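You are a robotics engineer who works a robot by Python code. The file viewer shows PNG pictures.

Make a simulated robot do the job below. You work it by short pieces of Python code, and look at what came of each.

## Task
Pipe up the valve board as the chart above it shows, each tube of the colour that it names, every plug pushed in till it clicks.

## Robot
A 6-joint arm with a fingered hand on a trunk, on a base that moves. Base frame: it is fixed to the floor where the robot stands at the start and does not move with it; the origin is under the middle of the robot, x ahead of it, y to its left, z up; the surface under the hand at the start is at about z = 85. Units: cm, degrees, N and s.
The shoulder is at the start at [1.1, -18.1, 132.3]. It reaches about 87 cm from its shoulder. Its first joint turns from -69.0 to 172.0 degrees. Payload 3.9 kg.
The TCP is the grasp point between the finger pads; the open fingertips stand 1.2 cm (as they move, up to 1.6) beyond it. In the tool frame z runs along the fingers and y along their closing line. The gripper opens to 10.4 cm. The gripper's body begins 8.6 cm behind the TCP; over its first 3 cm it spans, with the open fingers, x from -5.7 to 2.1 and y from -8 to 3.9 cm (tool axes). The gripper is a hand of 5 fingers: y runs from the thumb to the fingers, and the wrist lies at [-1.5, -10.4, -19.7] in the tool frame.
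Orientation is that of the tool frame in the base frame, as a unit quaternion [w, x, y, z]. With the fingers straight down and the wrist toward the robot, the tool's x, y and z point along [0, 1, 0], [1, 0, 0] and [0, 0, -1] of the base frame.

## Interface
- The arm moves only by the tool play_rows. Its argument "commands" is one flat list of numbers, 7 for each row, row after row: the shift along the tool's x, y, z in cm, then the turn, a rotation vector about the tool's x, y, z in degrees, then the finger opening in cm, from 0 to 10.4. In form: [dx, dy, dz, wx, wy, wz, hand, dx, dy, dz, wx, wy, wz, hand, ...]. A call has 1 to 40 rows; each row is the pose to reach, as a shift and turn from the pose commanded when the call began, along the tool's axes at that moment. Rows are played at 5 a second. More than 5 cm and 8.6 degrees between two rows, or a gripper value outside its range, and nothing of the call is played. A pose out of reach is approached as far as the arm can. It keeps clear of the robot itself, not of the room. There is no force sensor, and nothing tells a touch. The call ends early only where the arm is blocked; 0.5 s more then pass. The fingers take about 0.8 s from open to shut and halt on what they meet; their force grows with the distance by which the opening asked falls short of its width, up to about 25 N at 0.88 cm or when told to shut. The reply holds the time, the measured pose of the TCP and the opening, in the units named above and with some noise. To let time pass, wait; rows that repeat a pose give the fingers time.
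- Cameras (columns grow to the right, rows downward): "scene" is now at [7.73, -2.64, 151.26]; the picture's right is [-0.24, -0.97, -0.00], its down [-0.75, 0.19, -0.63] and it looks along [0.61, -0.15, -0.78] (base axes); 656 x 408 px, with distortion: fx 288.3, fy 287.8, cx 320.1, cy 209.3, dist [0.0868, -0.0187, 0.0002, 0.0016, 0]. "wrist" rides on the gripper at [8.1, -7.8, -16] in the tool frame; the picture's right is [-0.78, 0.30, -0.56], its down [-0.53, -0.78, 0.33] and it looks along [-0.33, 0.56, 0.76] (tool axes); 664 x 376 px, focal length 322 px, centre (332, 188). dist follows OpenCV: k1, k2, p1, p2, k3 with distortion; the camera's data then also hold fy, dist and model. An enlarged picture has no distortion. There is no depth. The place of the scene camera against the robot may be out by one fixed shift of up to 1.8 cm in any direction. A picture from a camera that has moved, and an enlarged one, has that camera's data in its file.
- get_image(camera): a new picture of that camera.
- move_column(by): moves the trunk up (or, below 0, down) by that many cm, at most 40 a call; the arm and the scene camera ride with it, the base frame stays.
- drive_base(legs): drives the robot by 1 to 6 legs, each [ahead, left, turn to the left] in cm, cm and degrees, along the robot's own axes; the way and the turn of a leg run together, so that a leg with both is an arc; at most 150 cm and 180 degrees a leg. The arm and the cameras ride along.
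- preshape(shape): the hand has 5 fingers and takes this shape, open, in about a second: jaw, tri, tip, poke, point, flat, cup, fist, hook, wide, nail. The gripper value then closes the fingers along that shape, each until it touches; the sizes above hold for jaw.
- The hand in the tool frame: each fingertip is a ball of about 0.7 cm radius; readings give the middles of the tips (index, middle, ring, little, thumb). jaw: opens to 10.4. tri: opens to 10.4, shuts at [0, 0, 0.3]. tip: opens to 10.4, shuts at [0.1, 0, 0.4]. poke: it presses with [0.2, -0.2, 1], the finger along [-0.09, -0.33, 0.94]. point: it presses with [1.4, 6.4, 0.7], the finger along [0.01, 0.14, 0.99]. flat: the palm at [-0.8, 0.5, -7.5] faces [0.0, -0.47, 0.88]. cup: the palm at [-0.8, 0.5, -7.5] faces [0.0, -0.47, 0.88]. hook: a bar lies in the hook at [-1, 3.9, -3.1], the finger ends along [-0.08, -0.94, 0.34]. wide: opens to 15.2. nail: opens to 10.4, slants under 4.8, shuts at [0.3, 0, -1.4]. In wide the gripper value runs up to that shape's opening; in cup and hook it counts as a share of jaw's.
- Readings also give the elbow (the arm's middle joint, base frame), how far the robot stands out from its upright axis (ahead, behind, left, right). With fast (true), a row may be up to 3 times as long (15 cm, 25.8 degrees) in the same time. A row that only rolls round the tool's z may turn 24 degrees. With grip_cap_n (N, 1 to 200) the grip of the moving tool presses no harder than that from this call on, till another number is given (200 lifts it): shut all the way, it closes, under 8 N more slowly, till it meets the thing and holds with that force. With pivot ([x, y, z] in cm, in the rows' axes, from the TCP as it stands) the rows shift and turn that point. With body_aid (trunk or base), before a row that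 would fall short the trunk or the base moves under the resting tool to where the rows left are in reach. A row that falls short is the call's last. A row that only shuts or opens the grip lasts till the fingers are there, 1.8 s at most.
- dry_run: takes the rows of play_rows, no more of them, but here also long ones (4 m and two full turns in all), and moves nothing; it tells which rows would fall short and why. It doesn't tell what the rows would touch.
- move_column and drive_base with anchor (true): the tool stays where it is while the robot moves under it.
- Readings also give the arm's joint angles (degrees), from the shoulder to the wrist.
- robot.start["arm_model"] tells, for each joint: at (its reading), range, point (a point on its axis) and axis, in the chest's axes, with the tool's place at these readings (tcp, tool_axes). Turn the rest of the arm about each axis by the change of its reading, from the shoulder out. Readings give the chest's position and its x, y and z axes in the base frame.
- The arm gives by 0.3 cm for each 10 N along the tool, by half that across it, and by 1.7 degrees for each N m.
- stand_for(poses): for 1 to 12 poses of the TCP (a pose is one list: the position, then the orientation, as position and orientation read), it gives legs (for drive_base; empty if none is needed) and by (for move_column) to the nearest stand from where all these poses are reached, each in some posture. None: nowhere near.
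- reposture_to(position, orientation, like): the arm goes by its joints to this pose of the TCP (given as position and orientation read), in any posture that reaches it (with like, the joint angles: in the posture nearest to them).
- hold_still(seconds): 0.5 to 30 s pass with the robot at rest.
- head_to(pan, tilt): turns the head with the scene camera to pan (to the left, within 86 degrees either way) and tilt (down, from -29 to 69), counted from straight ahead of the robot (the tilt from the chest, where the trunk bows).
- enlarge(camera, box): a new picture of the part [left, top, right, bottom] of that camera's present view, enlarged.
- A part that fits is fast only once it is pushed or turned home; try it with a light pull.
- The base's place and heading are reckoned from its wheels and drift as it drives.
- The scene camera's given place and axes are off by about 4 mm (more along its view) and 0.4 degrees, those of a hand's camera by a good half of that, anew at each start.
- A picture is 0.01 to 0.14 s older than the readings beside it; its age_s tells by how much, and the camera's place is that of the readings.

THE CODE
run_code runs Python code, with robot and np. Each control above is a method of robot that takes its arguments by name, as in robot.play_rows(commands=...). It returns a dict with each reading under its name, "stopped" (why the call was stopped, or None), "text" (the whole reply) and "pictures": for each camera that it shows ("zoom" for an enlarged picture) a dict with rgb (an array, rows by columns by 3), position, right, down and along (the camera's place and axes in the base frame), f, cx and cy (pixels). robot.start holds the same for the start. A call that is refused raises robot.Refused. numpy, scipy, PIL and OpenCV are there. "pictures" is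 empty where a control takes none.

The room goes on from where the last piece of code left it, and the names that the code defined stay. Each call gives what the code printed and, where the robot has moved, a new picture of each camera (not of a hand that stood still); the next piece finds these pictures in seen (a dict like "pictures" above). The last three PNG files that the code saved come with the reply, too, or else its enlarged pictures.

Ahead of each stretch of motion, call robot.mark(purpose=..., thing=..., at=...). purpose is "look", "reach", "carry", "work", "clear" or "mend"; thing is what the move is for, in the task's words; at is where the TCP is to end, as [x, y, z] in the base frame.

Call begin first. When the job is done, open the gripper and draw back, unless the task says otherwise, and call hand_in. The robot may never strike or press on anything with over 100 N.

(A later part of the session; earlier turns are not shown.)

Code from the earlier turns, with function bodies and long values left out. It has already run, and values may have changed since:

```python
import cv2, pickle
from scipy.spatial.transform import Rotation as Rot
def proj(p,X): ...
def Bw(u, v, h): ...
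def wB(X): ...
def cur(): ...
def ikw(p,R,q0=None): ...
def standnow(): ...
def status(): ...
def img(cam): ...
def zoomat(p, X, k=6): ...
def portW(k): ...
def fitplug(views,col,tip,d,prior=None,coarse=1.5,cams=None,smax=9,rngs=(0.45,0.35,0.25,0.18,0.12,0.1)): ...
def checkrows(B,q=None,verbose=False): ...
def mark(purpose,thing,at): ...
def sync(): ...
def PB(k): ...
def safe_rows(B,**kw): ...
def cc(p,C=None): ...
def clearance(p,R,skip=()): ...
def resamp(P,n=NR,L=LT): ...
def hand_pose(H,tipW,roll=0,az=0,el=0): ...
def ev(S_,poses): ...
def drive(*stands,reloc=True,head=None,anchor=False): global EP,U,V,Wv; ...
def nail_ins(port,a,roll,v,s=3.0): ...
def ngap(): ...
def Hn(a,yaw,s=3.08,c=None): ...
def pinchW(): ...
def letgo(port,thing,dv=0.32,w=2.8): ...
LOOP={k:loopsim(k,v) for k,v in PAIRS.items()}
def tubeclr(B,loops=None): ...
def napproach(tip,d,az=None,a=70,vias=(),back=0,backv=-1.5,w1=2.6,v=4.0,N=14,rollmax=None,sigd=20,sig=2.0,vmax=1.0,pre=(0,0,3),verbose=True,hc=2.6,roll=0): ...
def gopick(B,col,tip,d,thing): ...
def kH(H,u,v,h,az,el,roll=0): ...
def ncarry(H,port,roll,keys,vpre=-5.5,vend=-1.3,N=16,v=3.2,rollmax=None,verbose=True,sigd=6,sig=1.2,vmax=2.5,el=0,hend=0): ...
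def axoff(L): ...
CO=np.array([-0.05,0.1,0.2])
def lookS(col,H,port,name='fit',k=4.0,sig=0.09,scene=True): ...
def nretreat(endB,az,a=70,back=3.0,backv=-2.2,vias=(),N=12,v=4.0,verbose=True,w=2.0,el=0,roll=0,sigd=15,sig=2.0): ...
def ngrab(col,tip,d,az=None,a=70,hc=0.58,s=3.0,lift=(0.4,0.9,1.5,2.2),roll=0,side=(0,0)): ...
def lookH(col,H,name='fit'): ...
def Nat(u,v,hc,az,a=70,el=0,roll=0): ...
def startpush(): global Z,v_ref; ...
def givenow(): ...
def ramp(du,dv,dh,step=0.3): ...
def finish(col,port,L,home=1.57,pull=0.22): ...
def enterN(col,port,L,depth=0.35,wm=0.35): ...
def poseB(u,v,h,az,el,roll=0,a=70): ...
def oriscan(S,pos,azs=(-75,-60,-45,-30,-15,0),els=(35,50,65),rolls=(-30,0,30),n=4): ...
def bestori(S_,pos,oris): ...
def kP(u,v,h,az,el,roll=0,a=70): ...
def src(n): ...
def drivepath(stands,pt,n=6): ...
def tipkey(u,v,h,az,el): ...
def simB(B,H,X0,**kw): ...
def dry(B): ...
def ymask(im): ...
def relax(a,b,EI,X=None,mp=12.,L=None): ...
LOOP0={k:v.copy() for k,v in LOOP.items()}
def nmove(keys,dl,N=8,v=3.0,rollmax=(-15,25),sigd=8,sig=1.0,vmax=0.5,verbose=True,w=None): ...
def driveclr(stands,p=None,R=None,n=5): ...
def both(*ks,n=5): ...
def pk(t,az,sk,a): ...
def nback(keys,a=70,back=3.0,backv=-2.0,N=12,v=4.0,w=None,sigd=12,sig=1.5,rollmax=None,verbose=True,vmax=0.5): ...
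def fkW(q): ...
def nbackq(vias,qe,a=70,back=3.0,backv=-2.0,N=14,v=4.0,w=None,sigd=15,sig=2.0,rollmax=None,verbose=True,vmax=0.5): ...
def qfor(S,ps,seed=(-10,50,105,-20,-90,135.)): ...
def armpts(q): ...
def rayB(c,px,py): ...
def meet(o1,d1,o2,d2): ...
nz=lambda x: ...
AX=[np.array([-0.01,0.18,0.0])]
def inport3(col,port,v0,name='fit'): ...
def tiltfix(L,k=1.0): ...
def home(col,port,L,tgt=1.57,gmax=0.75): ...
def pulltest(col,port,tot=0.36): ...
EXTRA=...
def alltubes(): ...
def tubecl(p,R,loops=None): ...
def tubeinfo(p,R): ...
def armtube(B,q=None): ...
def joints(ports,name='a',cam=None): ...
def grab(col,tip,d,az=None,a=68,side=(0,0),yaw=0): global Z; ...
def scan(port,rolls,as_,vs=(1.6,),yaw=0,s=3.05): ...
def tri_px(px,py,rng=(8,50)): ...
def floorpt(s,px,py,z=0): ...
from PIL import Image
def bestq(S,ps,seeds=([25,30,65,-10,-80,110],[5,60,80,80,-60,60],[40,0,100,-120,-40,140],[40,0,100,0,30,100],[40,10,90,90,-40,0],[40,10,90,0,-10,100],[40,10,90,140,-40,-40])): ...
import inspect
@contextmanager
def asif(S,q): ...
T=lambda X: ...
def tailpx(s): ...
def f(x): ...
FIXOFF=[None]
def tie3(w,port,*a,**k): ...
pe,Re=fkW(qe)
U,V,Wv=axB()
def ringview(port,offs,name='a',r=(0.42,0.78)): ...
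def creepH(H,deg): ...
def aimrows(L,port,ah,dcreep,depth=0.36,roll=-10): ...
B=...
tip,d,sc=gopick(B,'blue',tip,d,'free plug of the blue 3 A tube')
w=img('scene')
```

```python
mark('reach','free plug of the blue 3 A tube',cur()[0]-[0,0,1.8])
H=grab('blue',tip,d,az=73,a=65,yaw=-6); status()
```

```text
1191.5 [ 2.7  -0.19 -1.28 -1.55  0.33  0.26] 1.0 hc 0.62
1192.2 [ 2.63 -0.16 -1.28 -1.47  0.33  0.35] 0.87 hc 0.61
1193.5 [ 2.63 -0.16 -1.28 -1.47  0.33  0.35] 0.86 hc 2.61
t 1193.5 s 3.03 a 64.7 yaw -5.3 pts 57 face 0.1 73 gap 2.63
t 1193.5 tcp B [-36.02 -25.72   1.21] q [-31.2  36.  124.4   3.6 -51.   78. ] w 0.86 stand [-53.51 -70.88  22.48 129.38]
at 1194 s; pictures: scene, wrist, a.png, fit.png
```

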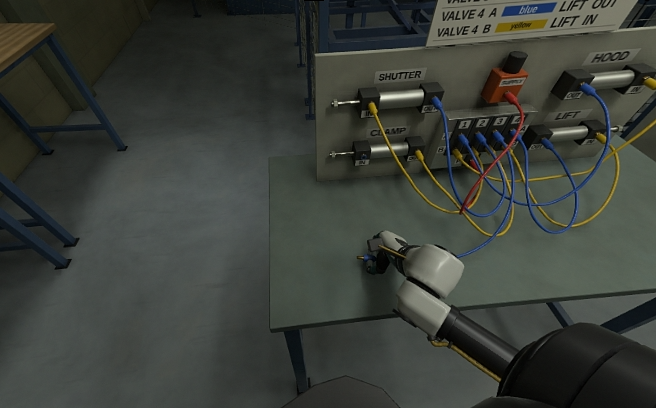

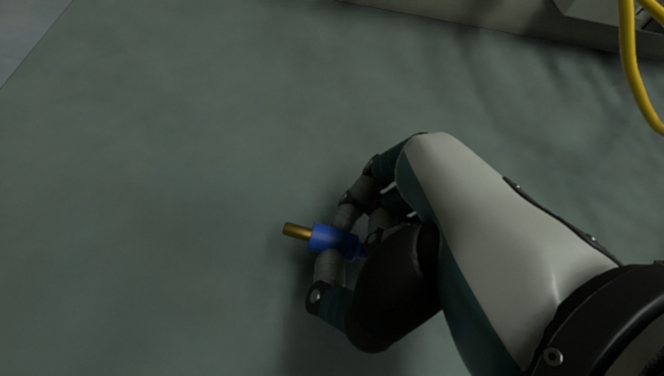

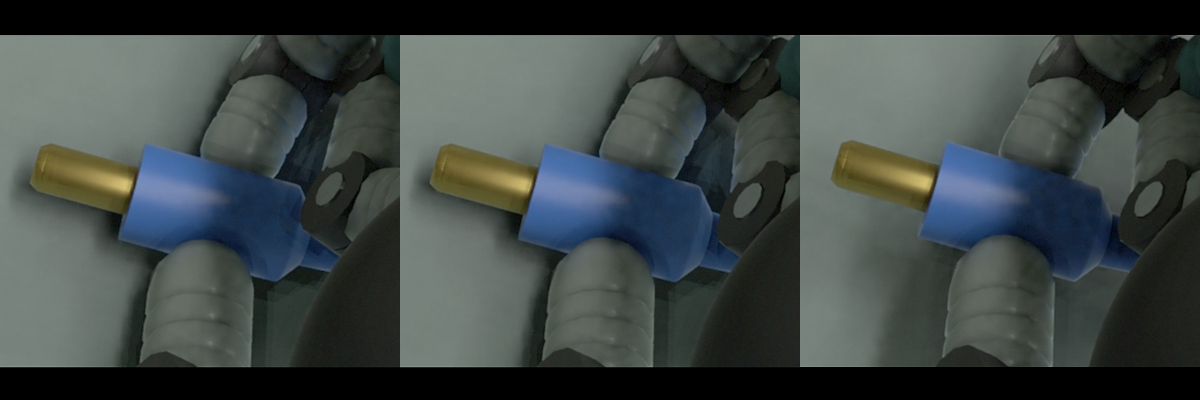

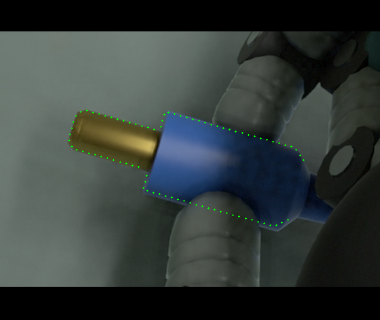

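```python
B4=EXTRA.pop('B4',None) if 'B4' in EXTRA else B4
Hm=Hn(68,-4,3.03,c=H[0]-3.03*H[1])
for roll in (-34,-39):
    B,A=ncarry(Hm,'CLAMP_IN',roll,[kH(Hm,-38.5,-21,6.5,58,6,-10),kH(Hm,-37.5,-13,10.5,28,5,-28)],vpre=-4,vend=-1.1,hend=0.2,rollmax=(-45,10),vmax=3.5,sigd=8,sig=0.8,N=14)
    print(dry(B)); print(tubeclr(B)); print(armtube(B)); print([clearance(b[:3],Rot.from_quat(b[3:7]).as_matrix(),skip=('table','portCLAMP_IN'))[0] for b in B[-5:]])
    pf,Rf=hand_pose(Hm,portW('CLAMP_IN')+1.7*V,roll=roll); print('home',round(tubecl(pf,Rf),1),clearance(pf,Rf,skip=('portCLAMP_IN',)),ikw(pf,Rf,checkrows(B)['q']))
    if roll==-34: B34,A34=B,A
```

```text
[-36. -26.   1.] az 77 el 3 roll 0 [-31.  36. 124.   4. -51.  78.] det -0.32
[-36. -24.   3.] az 66 el 4 roll -4 [-26.  26. 124.  -9. -58.  81.] det -0.38
[-36. -21.   5.] az 55 el 5 roll -8 [-19.  17. 123. -20. -64.  84.] det -0.47
[-36. -19.   7.] az 43 el 6 roll -10 [-10.  10. 118. -32. -71.  88.] det -0.63
[-36. -16.   8.] az 32 el 6 roll -13 [ -1.   5. 110. -43. -77.  92.] det -0.85
[-35. -13.  10.] az 21 el 4 roll -18 [  9.   3.  98. -54. -84.  98.] det -1.16
[-33. -10.  11.] az 10 el 2 roll -25 [ 20.   3.  80. -63. -90. 105.] det -1.5
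[-32.  -7.  12.] az 0 el 0 roll -34 [ 31.   5.  60. -70. -95. 113.] det -1.64
18 {'margin': 19.7, 'maxstep': 9.1, 'arm_clear': 16.3, 'q': array([ 36.,   6.,  50., -70., -92., 116.])} (4.4, 'CLAMP', 0) tubes 3.1
ok
[10.5, 10.1, 9.6, 8.9, 8.1, 7.2, 6.4, 5.6, 5.0, 4.3, 3.6, 3.2, 3.1, 3.3, 3.6, 3.9, 4.4, 4.7]
[18.0, 18.5, 19.0, 19.4, 19.6, 19.5, 19.3, 19.0, 18.7, 18.2, 17.6, 16.9, 16.4, 16.0, 15.9, 15.5, 15.3, 15.2]
[(8.7, 'SHUTrod', 'cam'), (7.0, 'SHUTrod', 'cam'), (5.7, 'SHUTrod', 'cam'), (5.0, 'CLAMP', 0), (4.4, 'CLAMP', 0)]
home 5.8 [(1.6, 'CLAMP', 0), (2.7, 'board', 'cam')] (array([ 43.22,   6.23,  37.48, -69.72, -89.64, 121.03]), np.float64(0.010887599553356444))
[-36. -26.   1.] az 77 el 3 roll 0 [-31.  36. 124.   4. -51.  78.] det -0.32
[-36. -24.   3.] az 66 el 4 roll -5 [-26.  26. 124.  -9. -57.  81.] det -0.38
[-36. -21.   5.] az 55 el 6 roll -9 [-19.  16. 122. -22. -63.  85.] det -0.47
[-36. -19.   7.] az 43 el 6 roll -12 [-11.   9. 117. -34. -69.  88.] det -0.63
[-36. -16.   8.] az 32 el 6 roll -15 [ -1.   4. 109. -46. -76.  93.] det -0.86
[-35. -13.  10.] az 20 el 4 roll -21 [  9.   2.  96. -58. -82.  99.] det -1.19
[-33. -10.  11.] az 9 el 1 roll -29 [ 19.   3.  78. -67. -89. 106.] det -1.54
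[-32.  -7.  12.] az 0 el 0 roll -39 [ 31.   5.  56. -75. -94. 114.] det -1.63
19 {'margin': 19.8, 'maxstep': 8.9, 'arm_clear': 16.0, 'q': array([ 37.,   5.,  45., -75., -92., 118.])} (4.4, 'CLAMP', 0) tubes 3.2
ok
[10.6, 10.2, 9.7, 9.1, 8.3, 7.5, 6.7, 6.0, 5.3, 4.7, 4.1, 3.6, 3.2, 3.2, 3.4, 3.7, 4.5, 4.9, 5.2]
[18.1, 18.5, 19.1, 19.6, 19.8, 19.9, 19.7, 19.5, 19.3, 19.0, 18.5, 18.0, 17.5, 17.1, 16.9, 16.8, 16.6, 16.4, 16.3]
[(8.9, 'CLAMP', 0), (7.7, 'CLAMP', 0), (6.1, 'CLAMP', 0), (5.0, 'CLAMP', 0), (4.4, 'CLAMP', 0)]
home 6.1 [(1.6, 'CLAMP', 0), (2.8, 'CLAMProd', 1)] (array([ 44.23,   6.01,  32.39, -74.61, -89.78, 123.7 ]), np.float64(0.014331894120189132))
at 1194 s; pictures: scene, wrist
```

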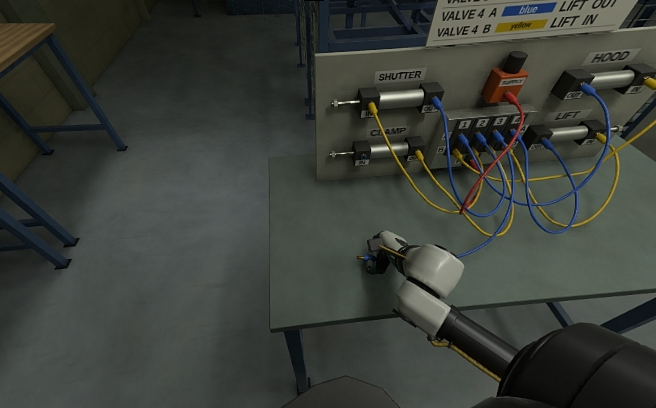

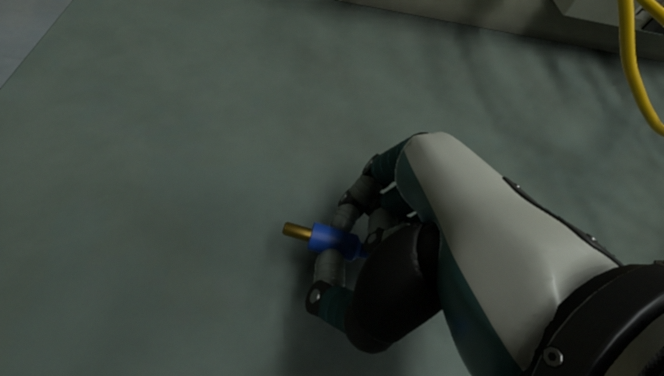

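```python
B=B34; mark('carry','blue 3 A tube to CLAMP IN',B[-1,:3]); safe_rows(B,grip_cap_n=22); status()
L=lookS('blue',Hm,'CLAMP_IN')
ringview('CLAMP_IN',[L['off'],np.zeros(3)],name='b',r=(0.78,))
```

```text
18 rows; err uvh [ 0.1  -0.21 -0.02] ang 0.45 w 0.74 tcp [-31.58  -4.14  11.4 ]
t 1198.5 tcp B [-31.58  -4.14  11.4 ] q [ 35.3   5.6  52.1 -69.8 -92.4 115.1] w 0.74 stand [-53.51 -70.88  22.48 129.47]
t 1198.5 s 3.05 a 69.1 yaw -5.8 pts [65, 0] REL [-0.34 -1.02  0.15] az 2.6 el -0.1 gap 2.48 
   mono [-0.34 -1.02  0.15] face 4.3 56 (sil 6.2 ) axoff [ 0.02  0.16 -0.  ] off [0.02 0.16 0.06] [('CLAMP_IN', 0.59, 0.1)]
[-15.66  -2.17   9.6 ]
at 1199 s; pictures: scene, wrist, fit.png, b.png
```

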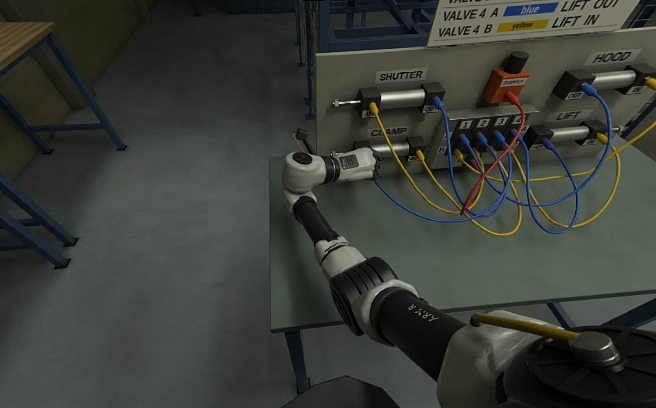

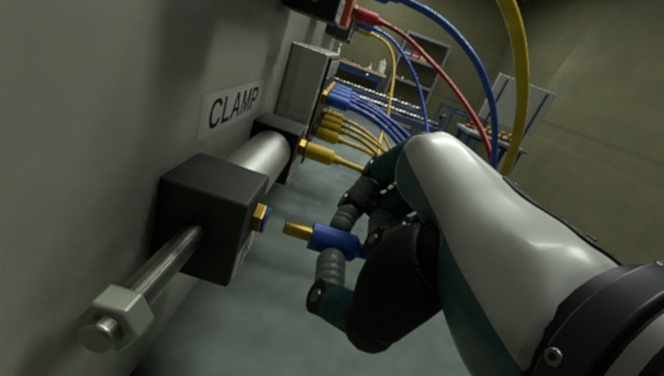

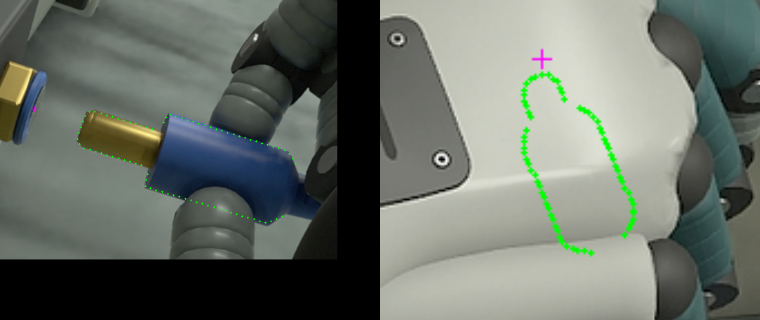

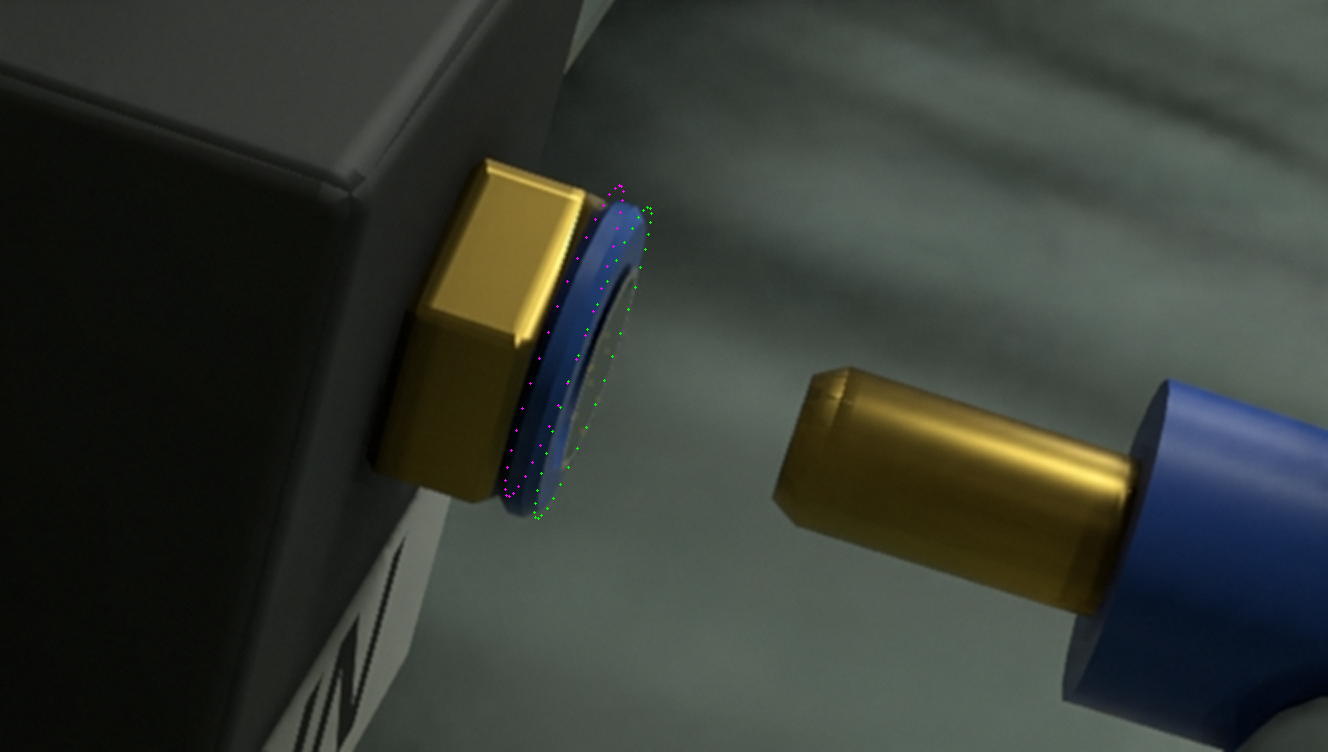

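```python
w=sync(); z=zoomat(w,portW('CLAMP_IN')-1.2*V,6); c=cc(z); X=portW('CLAMP_IN')-L['off']; ry=(w['position']-X); ry/=np.linalg.norm(ry)
def width(C,ax,r):
    n=np.cross(ax,w['position']-C); n/=np.linalg.norm(n); return np.linalg.norm(proj(c,C+r*n)-proj(c,C-r*n))
def meas(C,ax,r,chan):
    n=np.cross(ax,w['position']-C); n/=np.linalg.norm(n); out=[]
    im=cv2.GaussianBlur(z['rgb'].astype(np.float32),(0,0),0.7); f_=im[...,2]-0.5*(im[...,0]+im[...,1])
    for sgn in (1,-1):
        ss=np.linspace(r-0.15,r+0.15,121); P=np.array([proj(c,C+sgn*s*n) for s in ss]).astype(np.float32); y=cv2.remap(f_,P[:,:1],P[:,1:],cv2.INTER_LINEAR).ravel()
        lo=y[-20:].mean(); g=-np.gradient(y); i=g.argmax(); hi=y[max(0,i-14):max(1,i-8)].mean(); j=np.nonzero(y>(hi+lo)/2)[0].max(); out.append(ss[j])
    return np.round(out,3),round(sum(out)/2,3)
t_=L['tip']-L['off']
for s in (1.75,1.9,2.1,2.3): print('sleeve',s,meas(t_-s*L['d'],L['d'],0.78,0))
for v_ in (0.03,0.06,0.09,0.12,0.15): print('collar',v_,meas(X+v_*V,V,0.78,0))
print(ngap(),wB(pinchW()[0]+L['off'])-PB('CLAMP_IN'), CO, np.linalg.norm(w['position']-X))
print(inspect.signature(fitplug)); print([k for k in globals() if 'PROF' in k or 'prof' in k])
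```

```text
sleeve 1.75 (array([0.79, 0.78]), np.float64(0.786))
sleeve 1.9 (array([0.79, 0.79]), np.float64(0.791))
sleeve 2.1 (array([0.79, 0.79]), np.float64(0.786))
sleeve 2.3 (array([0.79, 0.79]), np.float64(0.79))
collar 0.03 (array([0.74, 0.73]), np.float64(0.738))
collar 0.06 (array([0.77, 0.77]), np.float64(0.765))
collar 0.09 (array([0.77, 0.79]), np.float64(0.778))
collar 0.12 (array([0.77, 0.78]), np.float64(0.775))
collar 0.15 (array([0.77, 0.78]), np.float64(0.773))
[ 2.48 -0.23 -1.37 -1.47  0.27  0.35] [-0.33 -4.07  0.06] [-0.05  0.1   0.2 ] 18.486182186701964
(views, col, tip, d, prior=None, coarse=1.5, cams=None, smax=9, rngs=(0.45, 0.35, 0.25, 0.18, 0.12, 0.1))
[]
at 1199 s; pictures: 3740_zoom.png
```

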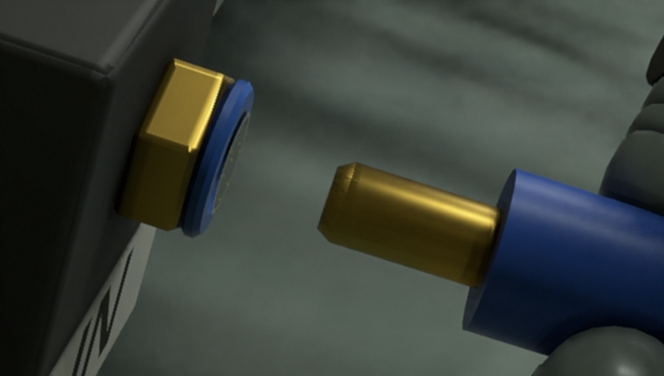

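```python
FIXOFF[0]=(0.02,0.14,0.05); AX[0]=np.array([0.02,0.16,0.0])
mark('work','blue plug into CLAMP IN',cur()[0]+2.6*V)
L,ok=enterN('blue','CLAMP_IN',L,depth=0.42); print(ok)
```

```text
t 1199.8 depth (0.32, 0.49) off [0.02 0.14 0.05] 0 cmd 1.44 moved 1.49 pinch [ 0.18 -2.65 -0.16] [ 2.43 -0.2  -1.37 -1.45  0.27  0.23]
   depth 0.32 az 3.8 el -1.1 a 68.9 pts 48 face 5.0 65 fit 5.3 axis at pinch [ 0.31 -2.65 -0.07]
True
at 1200 s; pictures: scene, wrist, a.png, fit.png
```

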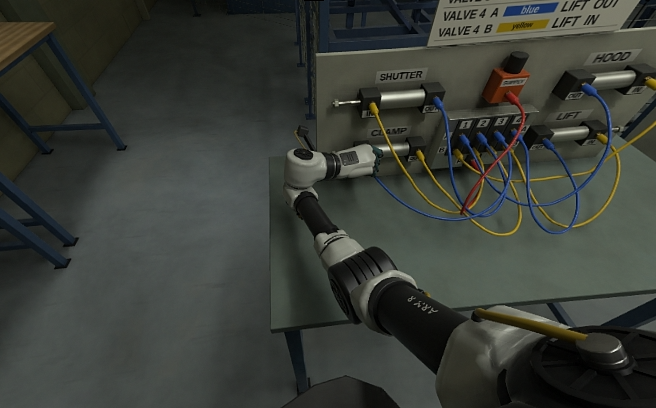

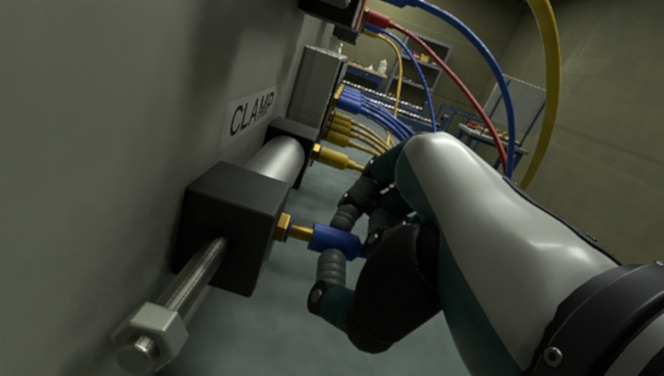

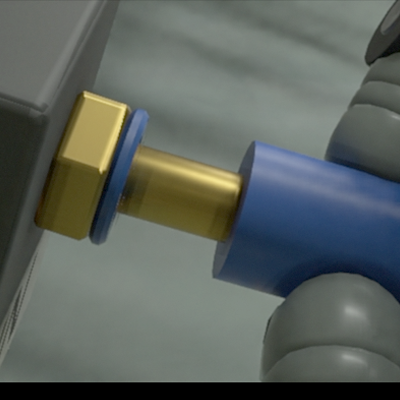

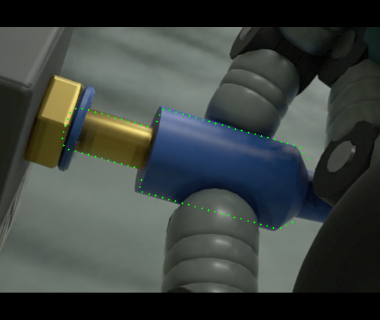

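```python
L,ok=home('blue','CLAMP_IN',L); print(ok); joints(['CLAMP_IN','CLAMP_OUT','SHUT_OUT','SUP','1A','1B','P','2B'],name='j0')
```

```text
t 1200.8 depth (0.76, 0.49) off [0.02 0.14 0.05] 0 cmd 2.27 moved 1.96 pinch [ 0.14 -2.13 -0.03] [ 2.35 -0.12 -1.25 -1.5   0.43  0.16]
   depth 0.75 az 2.5 el -2.0 a 67.4 pts 42 face 3.7 49 fit 3.9 axis at pinch [ 0.27 -2.13  0.07]
   give 0.31 s 2.88
t 1202.3 depth (1.59, 0.52) off [0.02 0.14 0.05] 0 cmd 3.48 moved 2.79 pinch [ 0.05 -1.35 -0.06] [ 2.37 -0.12 -1.25 -1.66  0.43  0.12]
   depth 1.67 az 3.7 el -1.2 a 68.8 pts 27 face 5.2 57 fit 5.2 axis at pinch [ 0.18 -1.35  0.03]
   give 0.69 s 3.02
True
camera at [-47.8   0.7  21.8]
at 1202 s; pictures: scene, wrist, a.png, fit.png, j0.png
```

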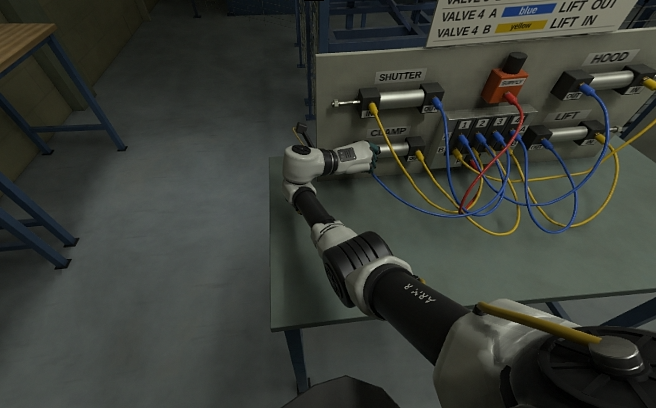

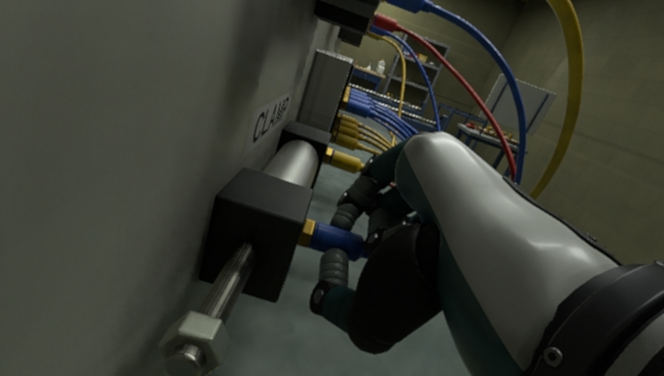

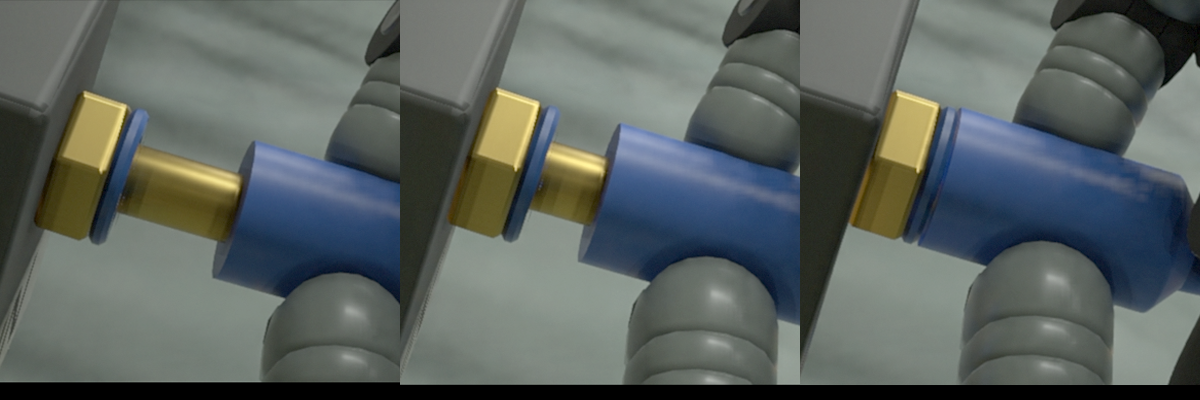

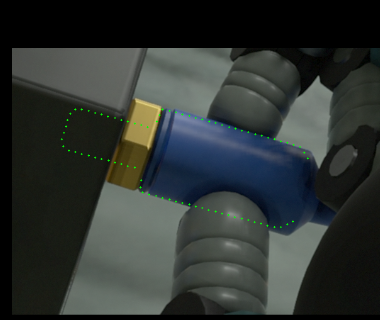

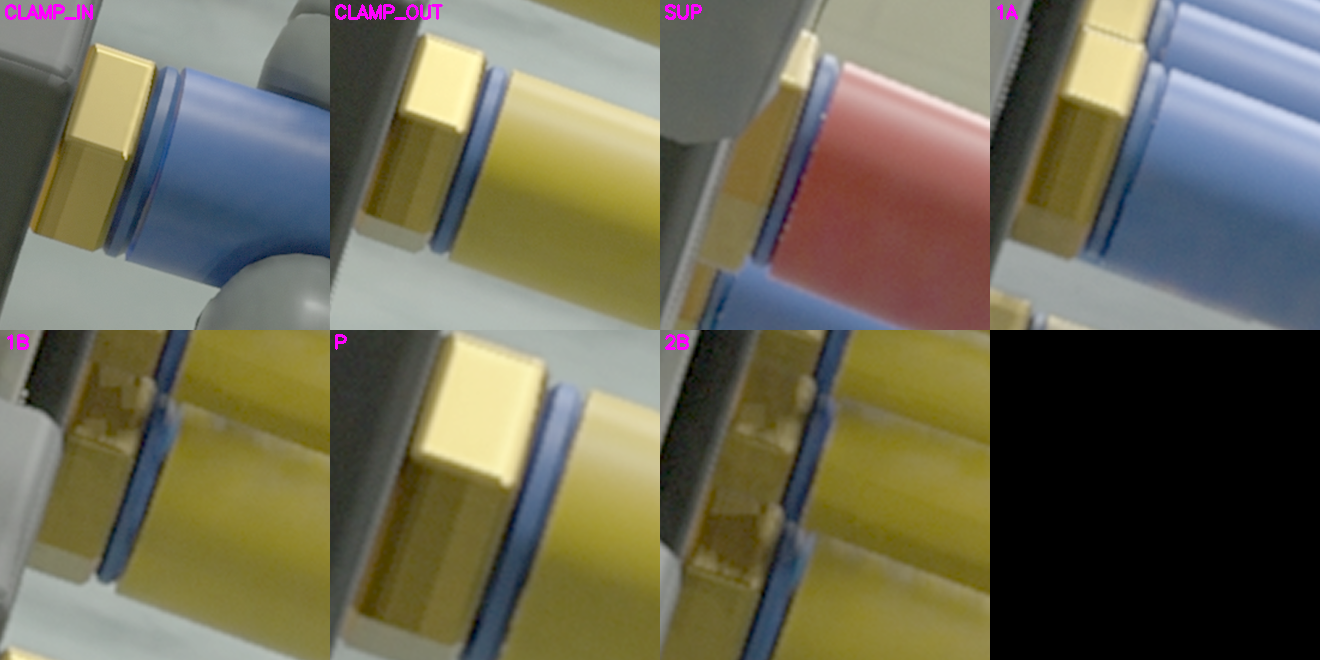

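```python
mark('work','blue plug in CLAMP IN, light pull',cur()[0]-0.4*V)
pulltest('blue','CLAMP_IN',0.38); joints(['CLAMP_IN','P','3B','4B','2A','3A','4A','LIFT_IN'],name='j1')
```

```text
t 1203.3 depth (1.68, 0.47) off [0.02 0.14 0.05] 0 cmd 2.41 moved 2.62 pinch [-0.05 -1.47 -0.16] [ 2.26 -0.13 -1.37 -1.41  0.28  0.34]
pull give -0.21
camera at [-47.9   0.4  21.8]
at 1203 s; pictures: scene, wrist, a.png, j1.png
```

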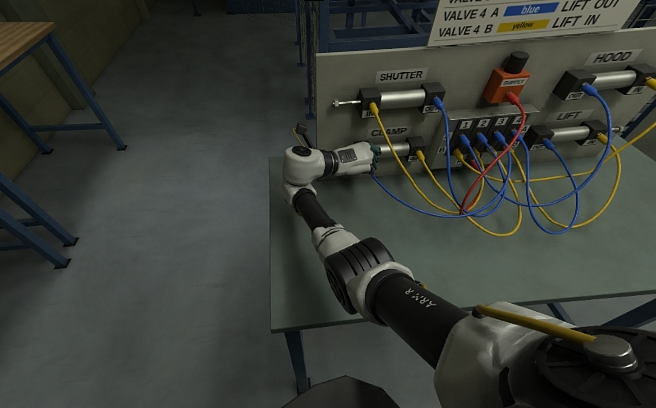

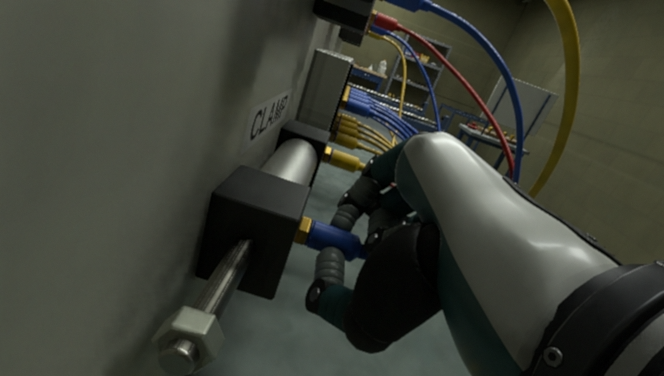

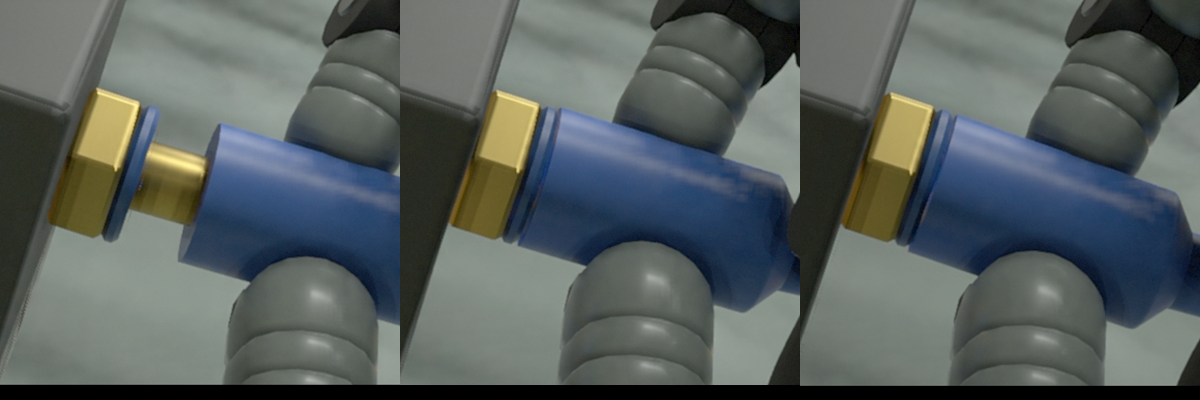

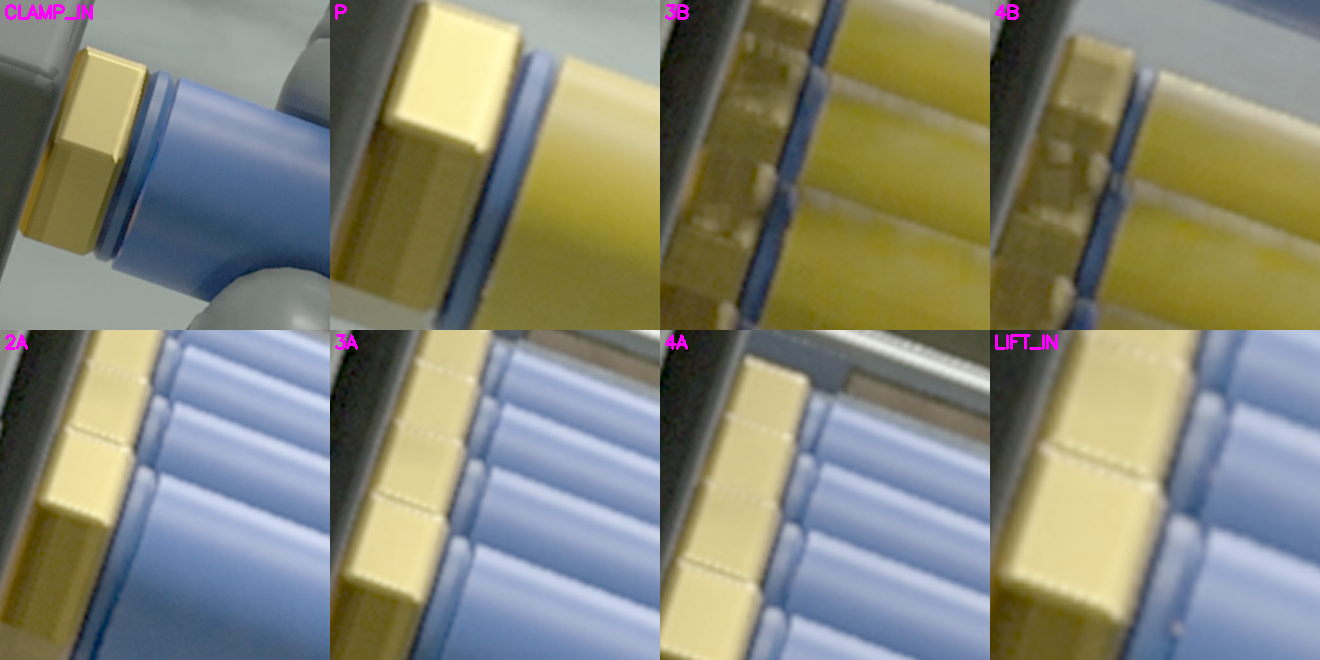

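```python
letgo('CLAMP_IN','blue tube in CLAMP IN',dv=0.28,w=2.5); FIXOFF[0]=None
Xb=resamp([(2.3,1.6,16.4),(2.3,-4,16.4),(1,-11,14.5),(-5,-18,9),(-14,-21,6.5),(-24,-18,7.5),(-30.5,-11,11),(-32.4,-4,12.5),(-32.4,1.6,12.5)]); LOOP['3A']=Xb; LOOP0['3A']=Xb.copy(); print(Xb[-1])
Ss=[(u,v,h,z) for u in range(-25,21,5) for v in (-70,-73,-76) for h in (0,10,20,30) for z in (129.4,134.8)]
mh={r:ev(Ss,[(wB(nail_ins('HOOD_IN',66,r,v)[0]+[0,0,hh]),0,r,0,66) for v,hh in ((-2,6),(1.4,2.5),(2.4,0))])[0].min(0) for r in (-15,0,15,30)}
for z in (129.4,134.8):
    m=np.array([mh[0][i] if Ss[i][3]==z else -99 for i in range(len(Ss))])
    for i in np.argsort(-m)[:8]: print(Ss[i],{r:int(v[i]) for r,v in mh.items()})
scan('HOOD_IN',(-15,0,15,30),(62,66,70),vs=(1.6,))
print(LOOP['1B'][::3].round(0).astype(int).tolist())
```

```text
[-32.47  -0.36  12.56]
(-25, -70, 20, 129.4) {-15: 29, 0: 25, 15: -14, 30: -54}
(-20, -73, 20, 129.4) {-15: 28, 0: 23, 15: -14, 30: -54}
(-20, -70, 10, 129.4) {-15: 29, 0: 23, 15: 10, 30: -52}
(-10, -70, 0, 129.4) {-15: 27, 0: 21, 15: 15, 30: -14}
(-10, -73, 10, 129.4) {-15: 26, 0: 19, 15: 14, 30: -14}
(-10, -76, 20, 129.4) {-15: 24, 0: 19, 15: 15, 30: -50}
(-15, -76, 30, 129.4) {-15: 21, 0: 18, 15: 16, 30: -50}
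(-15, -70, 10, 129.4) {-15: 25, 0: 18, 15: 13, 30: 10}
(-25, -70, 20, 134.8) {-15: 32, 0: 26, 15: -50, 30: -55}
(-10, -70, 0, 134.8) {-15: 23, 0: 24, 15: 19, 30: -14}
(-20, -70, 10, 134.8) {-15: 27, 0: 23, 15: 8, 30: -52}
(-10, -73, 10, 134.8) {-15: 23, 0: 23, 15: 18, 30: -50}
(-15, -76, 30, 134.8) {-15: 25, 0: 23, 15: 22, 30: -50}
(-20, -70, 20, 134.8) {-15: 26, 0: 22, 15: 20, 30: 0}
(-10, -76, 20, 134.8) {-15: 23, 0: 22, 15: 18, 30: -50}
(-5, -70, 0, 134.8) {-15: 24, 0: 22, 15: 15, 30: 11}
HOOD_IN 62 -15:1.7HOOD/0 0:1.7HOOD/0 15:1.7HOOD/0 30:1.7HOOD/0
HOOD_IN 66 -15:1.7HOOD/0 0:1.7HOOD/0 15:1.7HOOD/0 30:1.7HOOD/0
HOOD_IN 70 -15:1.7HOOD/0 0:1.7HOOD/0 15:1.7HOOD/0 30:1.7HOOD/0
[[-7, 2, 12], [-7, -4, 12], [-3, -9, 11], [2, -11, 9], [8, -12, 9], [13, -14, 11], [19, -15, 13], [23, -14, 17], [27, -12, 21], [30, -9, 25], [32, -4, 27], [32, 2, 27]]
at 1205 s; pictures: scene, wrist
```

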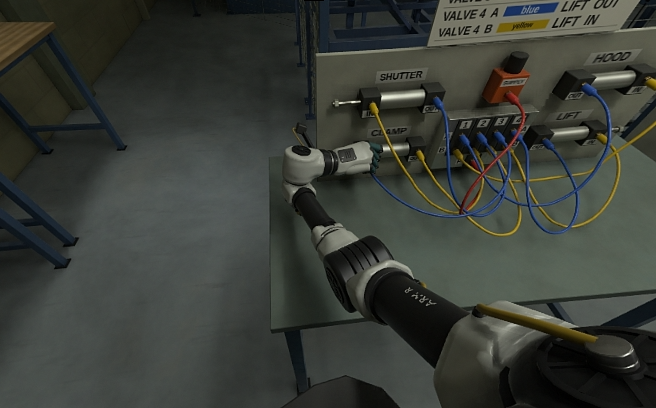

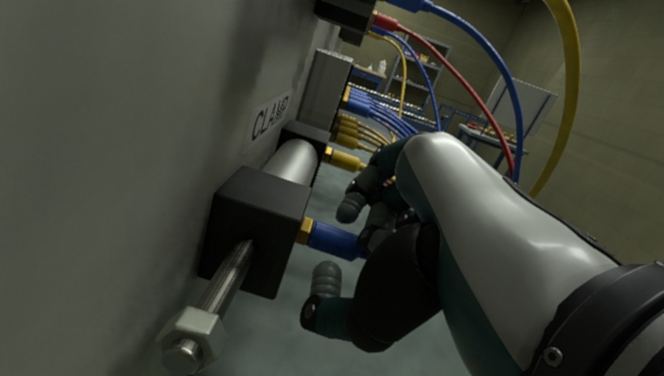

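```python
S4=(-21,-72,22,129.4); S=standnow()
m,qe=bestq(S,poseB(-20,-16,37,0,12,-20,66)); print(m,qe)
B=nbackq([kP(-41,-10,22,5,5,-30,68),kP(-37,-15,33,8,14,-25,66)],qe,a=66,back=6,backv=-0.6,N=14,sigd=10,sig=0.8,vmax=2.5,rollmax=(-40,10))
print(armtube(B))
for i,b in enumerate(B[:9]):
    Rb=Rot.from_quat(b[3:7]).as_matrix(); c_=wB(b[:3]+Rb@np.array([8.1,-7.8,-16])); f_=17.45/-c_[0]; print(i,wB(b[:3]).round(1),'cam',c_.round(1),'line at CLAMP_OUT h',round(7.22+(c_[2]-7.22)*f_,1),clearance(b[:3],Rb,skip=('table','portCLAMP_IN'))[0])
pe,Re=fkW(qe); print(driveclr([S4[:3]],pe,Re,n=6))
```

```text
-44.697240673400294 [ -15.7   110.44  131.3    45.03 -110.04  169.05]
Traceback (most recent call last):
  File "code589", line 3, in <module>
    B=nbackq([kP(-41,-10,22,5,5,-30,68),kP(-37,-15,33,8,14,-25,66)],qe,a=66,back=6,backv=-0.6,N=14,sigd=10,sig=0.8,vmax=2.5,rollmax=(-40,10))
  File "code411", line 9, in nbackq
    A=traj3(list(vias)+[(pe,Re@DL(a))],DL(a),endR=Re,qend=qe,N=N,sigd=sigd,sig=sig,rollmax=rollmax or (min(-15,r0-3,r1-3),max(r0,r1,20)+5),vmax=vmax,verbose=verbose,start=q1,hmin=2)
AssertionError: end unreachable
at 1205 s; pictures: none, as the robot has not moved
```

```python
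B=nback([kP(-41,-10,22,8,5,-30,68),kP(-37,-14,33,12,18,-25,66),kP(-22,-15,36,5,22,-28,66)],a=66,back=6,backv=-0.6,N=14,sigd=10,sig=0.7,vmax=2.5,rollmax=(-40,10))
print(armtube(B))
for i,b in enumerate(B[:9]):
    Rb=Rot.from_quat(b[3:7]).as_matrix(); c_=wB(b[:3]+Rb@np.array([8.1,-7.8,-16])); f_=17.45/-c_[0]; print(i,wB(b[:3]).round(1),'cam',c_.round(1),'line at CLAMP_OUT h',round(7.22+(c_[2]-7.22)*f_,1),clearance(b[:3],Rb,skip=('table','portCLAMP_IN'))[0])
pe,Re=B[-1,:3],Rot.from_quat(B[-1,3:7]).as_matrix(); print(driveclr([S4[:3]],pe,Re,n=6))
```

```text
[-35.  -4.  16.] az -4 el 1 roll -34 [ 38.   3.  55. -72. -96. 110.] det -1.62
[-38.  -7.  19.] az 1 el 3 roll -33 [ 32.  -2.  71. -76. -95. 102.] det -1.63
[-40. -10.  22.] az 6 el 6 roll -30 [ 28.  -6.  84. -78. -93.  96.] det -1.45
[-38. -11.  27.] az 8 el 12 roll -30 [ 26.  -5.  96. -79. -90.  91.] det -1.23
[-36. -13.  31.] az 8 el 18 roll -30 [ 26.  -4. 104. -79. -89.  88.] det -1.04
[-32. -13.  33.] az 8 el 20 roll -33 [ 24.   4. 107. -76. -90.  88.] det -0.95
[-27. -14.  34.] az 5 el 21 roll -37 [ 21.  15. 108. -72. -93.  90.] det -0.9
[-22. -14.  35.] az 2 el 21 roll -41 [ 19.  25. 107. -67. -97.  92.] det -0.84
14 {'margin': 17.3, 'maxstep': 11.6, 'arm_clear': 17.0, 'q': array([ 19.,  25., 107., -67., -97.,  92.])} (4.6, 'portSHUT_IN', 6) tubes [1.1, 2.6, 2.9, 3.1, 5.0, 5.2, 6.6, 8.5, 8.7, 7.9, 7.8, 8.5, 9.4, 9.9] ok
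[15.2, 16.2, 18.1, 20.9, 23.6, 24.9, 25.4, 25.4, 23.6, 20.7, 18.2, 16.3, 15.1, 14.5]
0 [-32.1  -1.7  12.1] cam [-48.5   0.2  22.6] line at CLAMP_OUT h 12.8 (2.2, 'CLAMP', 0)
1 [-33.2  -2.7  13.7] cam [-49.6  -0.8  24.2] line at CLAMP_OUT h 13.2 (3.2, 'CLAMP', 0)
2 [-35.1  -4.3  16.1] cam [-51.5  -2.6  26.6] line at CLAMP_OUT h 13.8 (4.0, 'portSHUT_IN', 6)
3 [-37.4  -6.5  18.1] cam [-53.7  -6.2  28.9] line at CLAMP_OUT h 14.3 (4.6, 'portSHUT_IN', 6)
4 [-39.5  -8.8  20.4] cam [-55.4  -9.9  31.7] line at CLAMP_OUT h 14.9 (6.6, 'portSHUT_IN', 5)
5 [-39.4 -10.5  23.8] cam [-55.  -13.   35.2] line at CLAMP_OUT h 16.1 (7.4, 'portSHUT_IN', 5)
6 [-38.2 -11.6  27.3] cam [-53.8 -15.4  38.5] line at CLAMP_OUT h 17.4 (8.5, 'portSHUT_IN', 5)
7 [-36.8 -12.6  30.7] cam [-52.2 -17.5  41.7] line at CLAMP_OUT h 18.7 (10.0, 'portSHUT_IN', 4)
8 [-33.6 -13.3  32.5] cam [-49.5 -18.3  42.7] line at CLAMP_OUT h 19.7 (10.4, 'portSHUT_IN', 0)
[([-16.0, -14.4], (11.1, 'portSHUT_OUT'), 9.1), ([-10.5, -14.6], (11.3, 'portSHUT_OUT'), 9.5), ([-5.0, -14.8], (13.3, 'portSHUT_OUT'), 9.9), ([0.5, -15.1], (12.1, 'portSUP'), 7.4), ([6.0, -15.3], (12.0, 'portSUP'), 7.6), ([11.5, -15.6], (13.6, 'portSUP'), 10.6)]
at 1205 s; pictures: scene, wrist
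```

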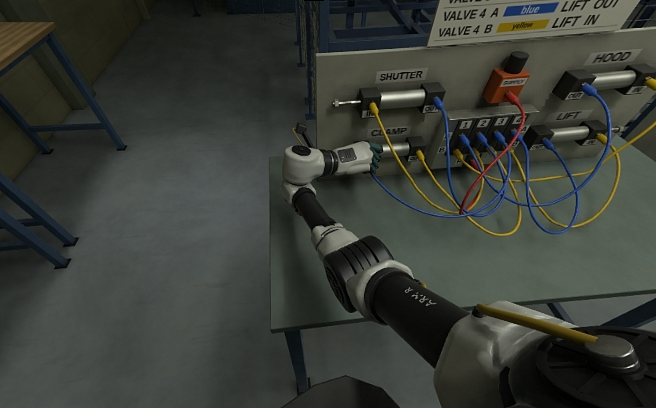

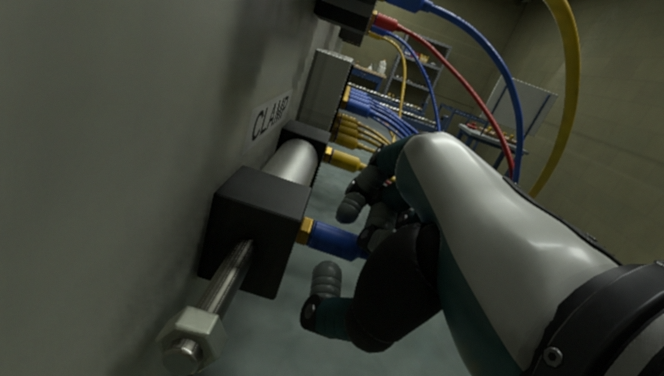

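```python
mark('clear','blue tube in CLAMP IN',B[-1,:3]); safe_rows(B[:3]); Brest=B[3:].copy()
joints(['P','CLAMP_IN','CLAMP_OUT','SHUT_OUT','SHUT_IN','1B','LIFT_OUT','HOOD_OUT'],name='j0')
```

```text
3 rows; err uvh [-0.01  0.   -0.18] ang 0.24 w 2.53 tcp [-35.08  -4.31  15.89]
camera at [-51.5  -2.7  26.5]
at 1206 s; pictures: scene, wrist, j0.png
```

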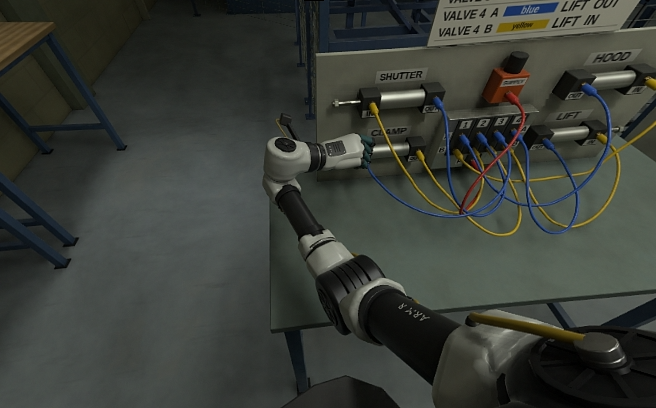

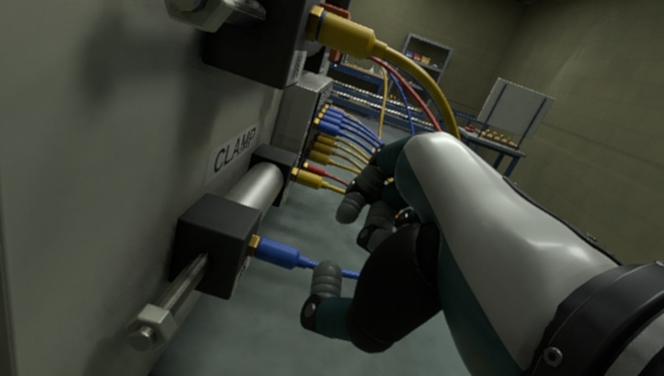

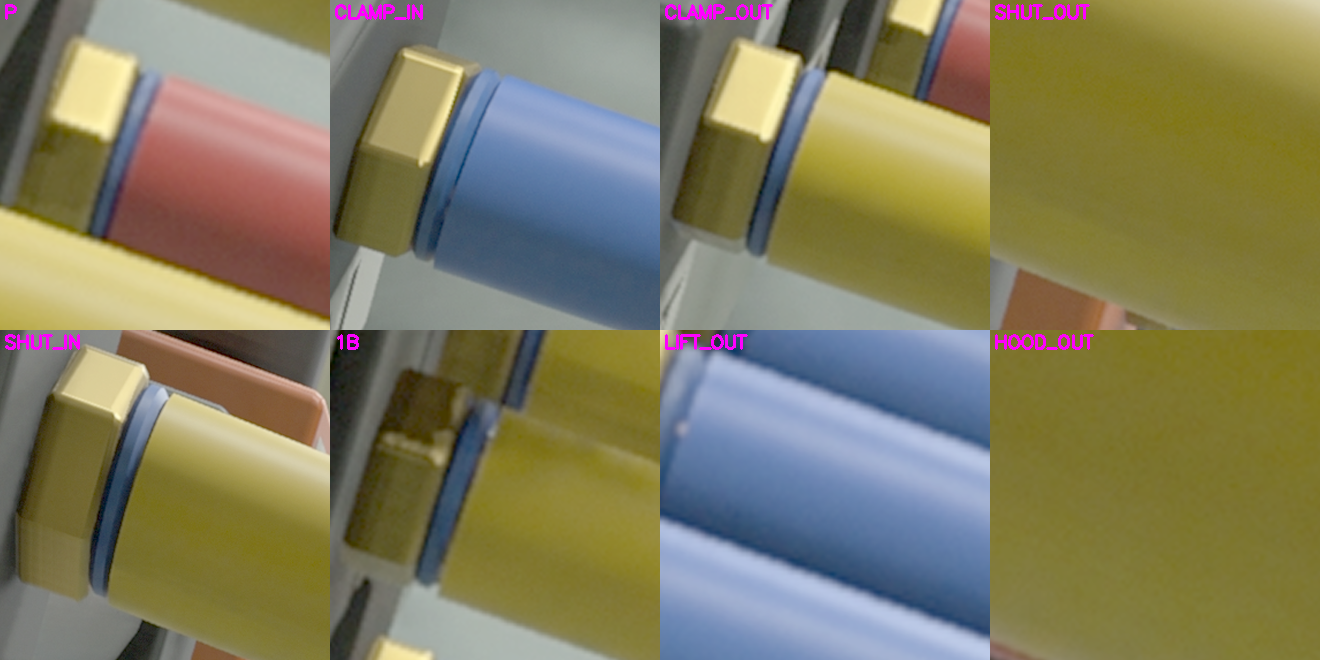

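```python
safe_rows(Brest)
mark('mend','yellow plug in HOOD IN',Bw(11.5,-15.6,35))
drive(S4[:3],reloc=False,head=(-38,42)); status()
w=img('scene'); Image.fromarray(w['rgb']).resize((1312,816),Image.LANCZOS).save('/tmp/s.png')
```

```text
11 rows; err uvh [ 0.02 -0.24  0.18] ang 0.34 w 2.53 tcp [-21.5  -14.4   35.22]
stand [-21.46 -71.77  22.08 129.32]
t 1213.3 tcp B [ 11.04 -15.44  35.2 ] q [ 19.7  24.  107.6 -68.5 -97.1  91.1] w 2.53 stand [-21.46 -71.77  22.08 129.32]
at 1213 s; pictures: scene, wrist, s.png
```

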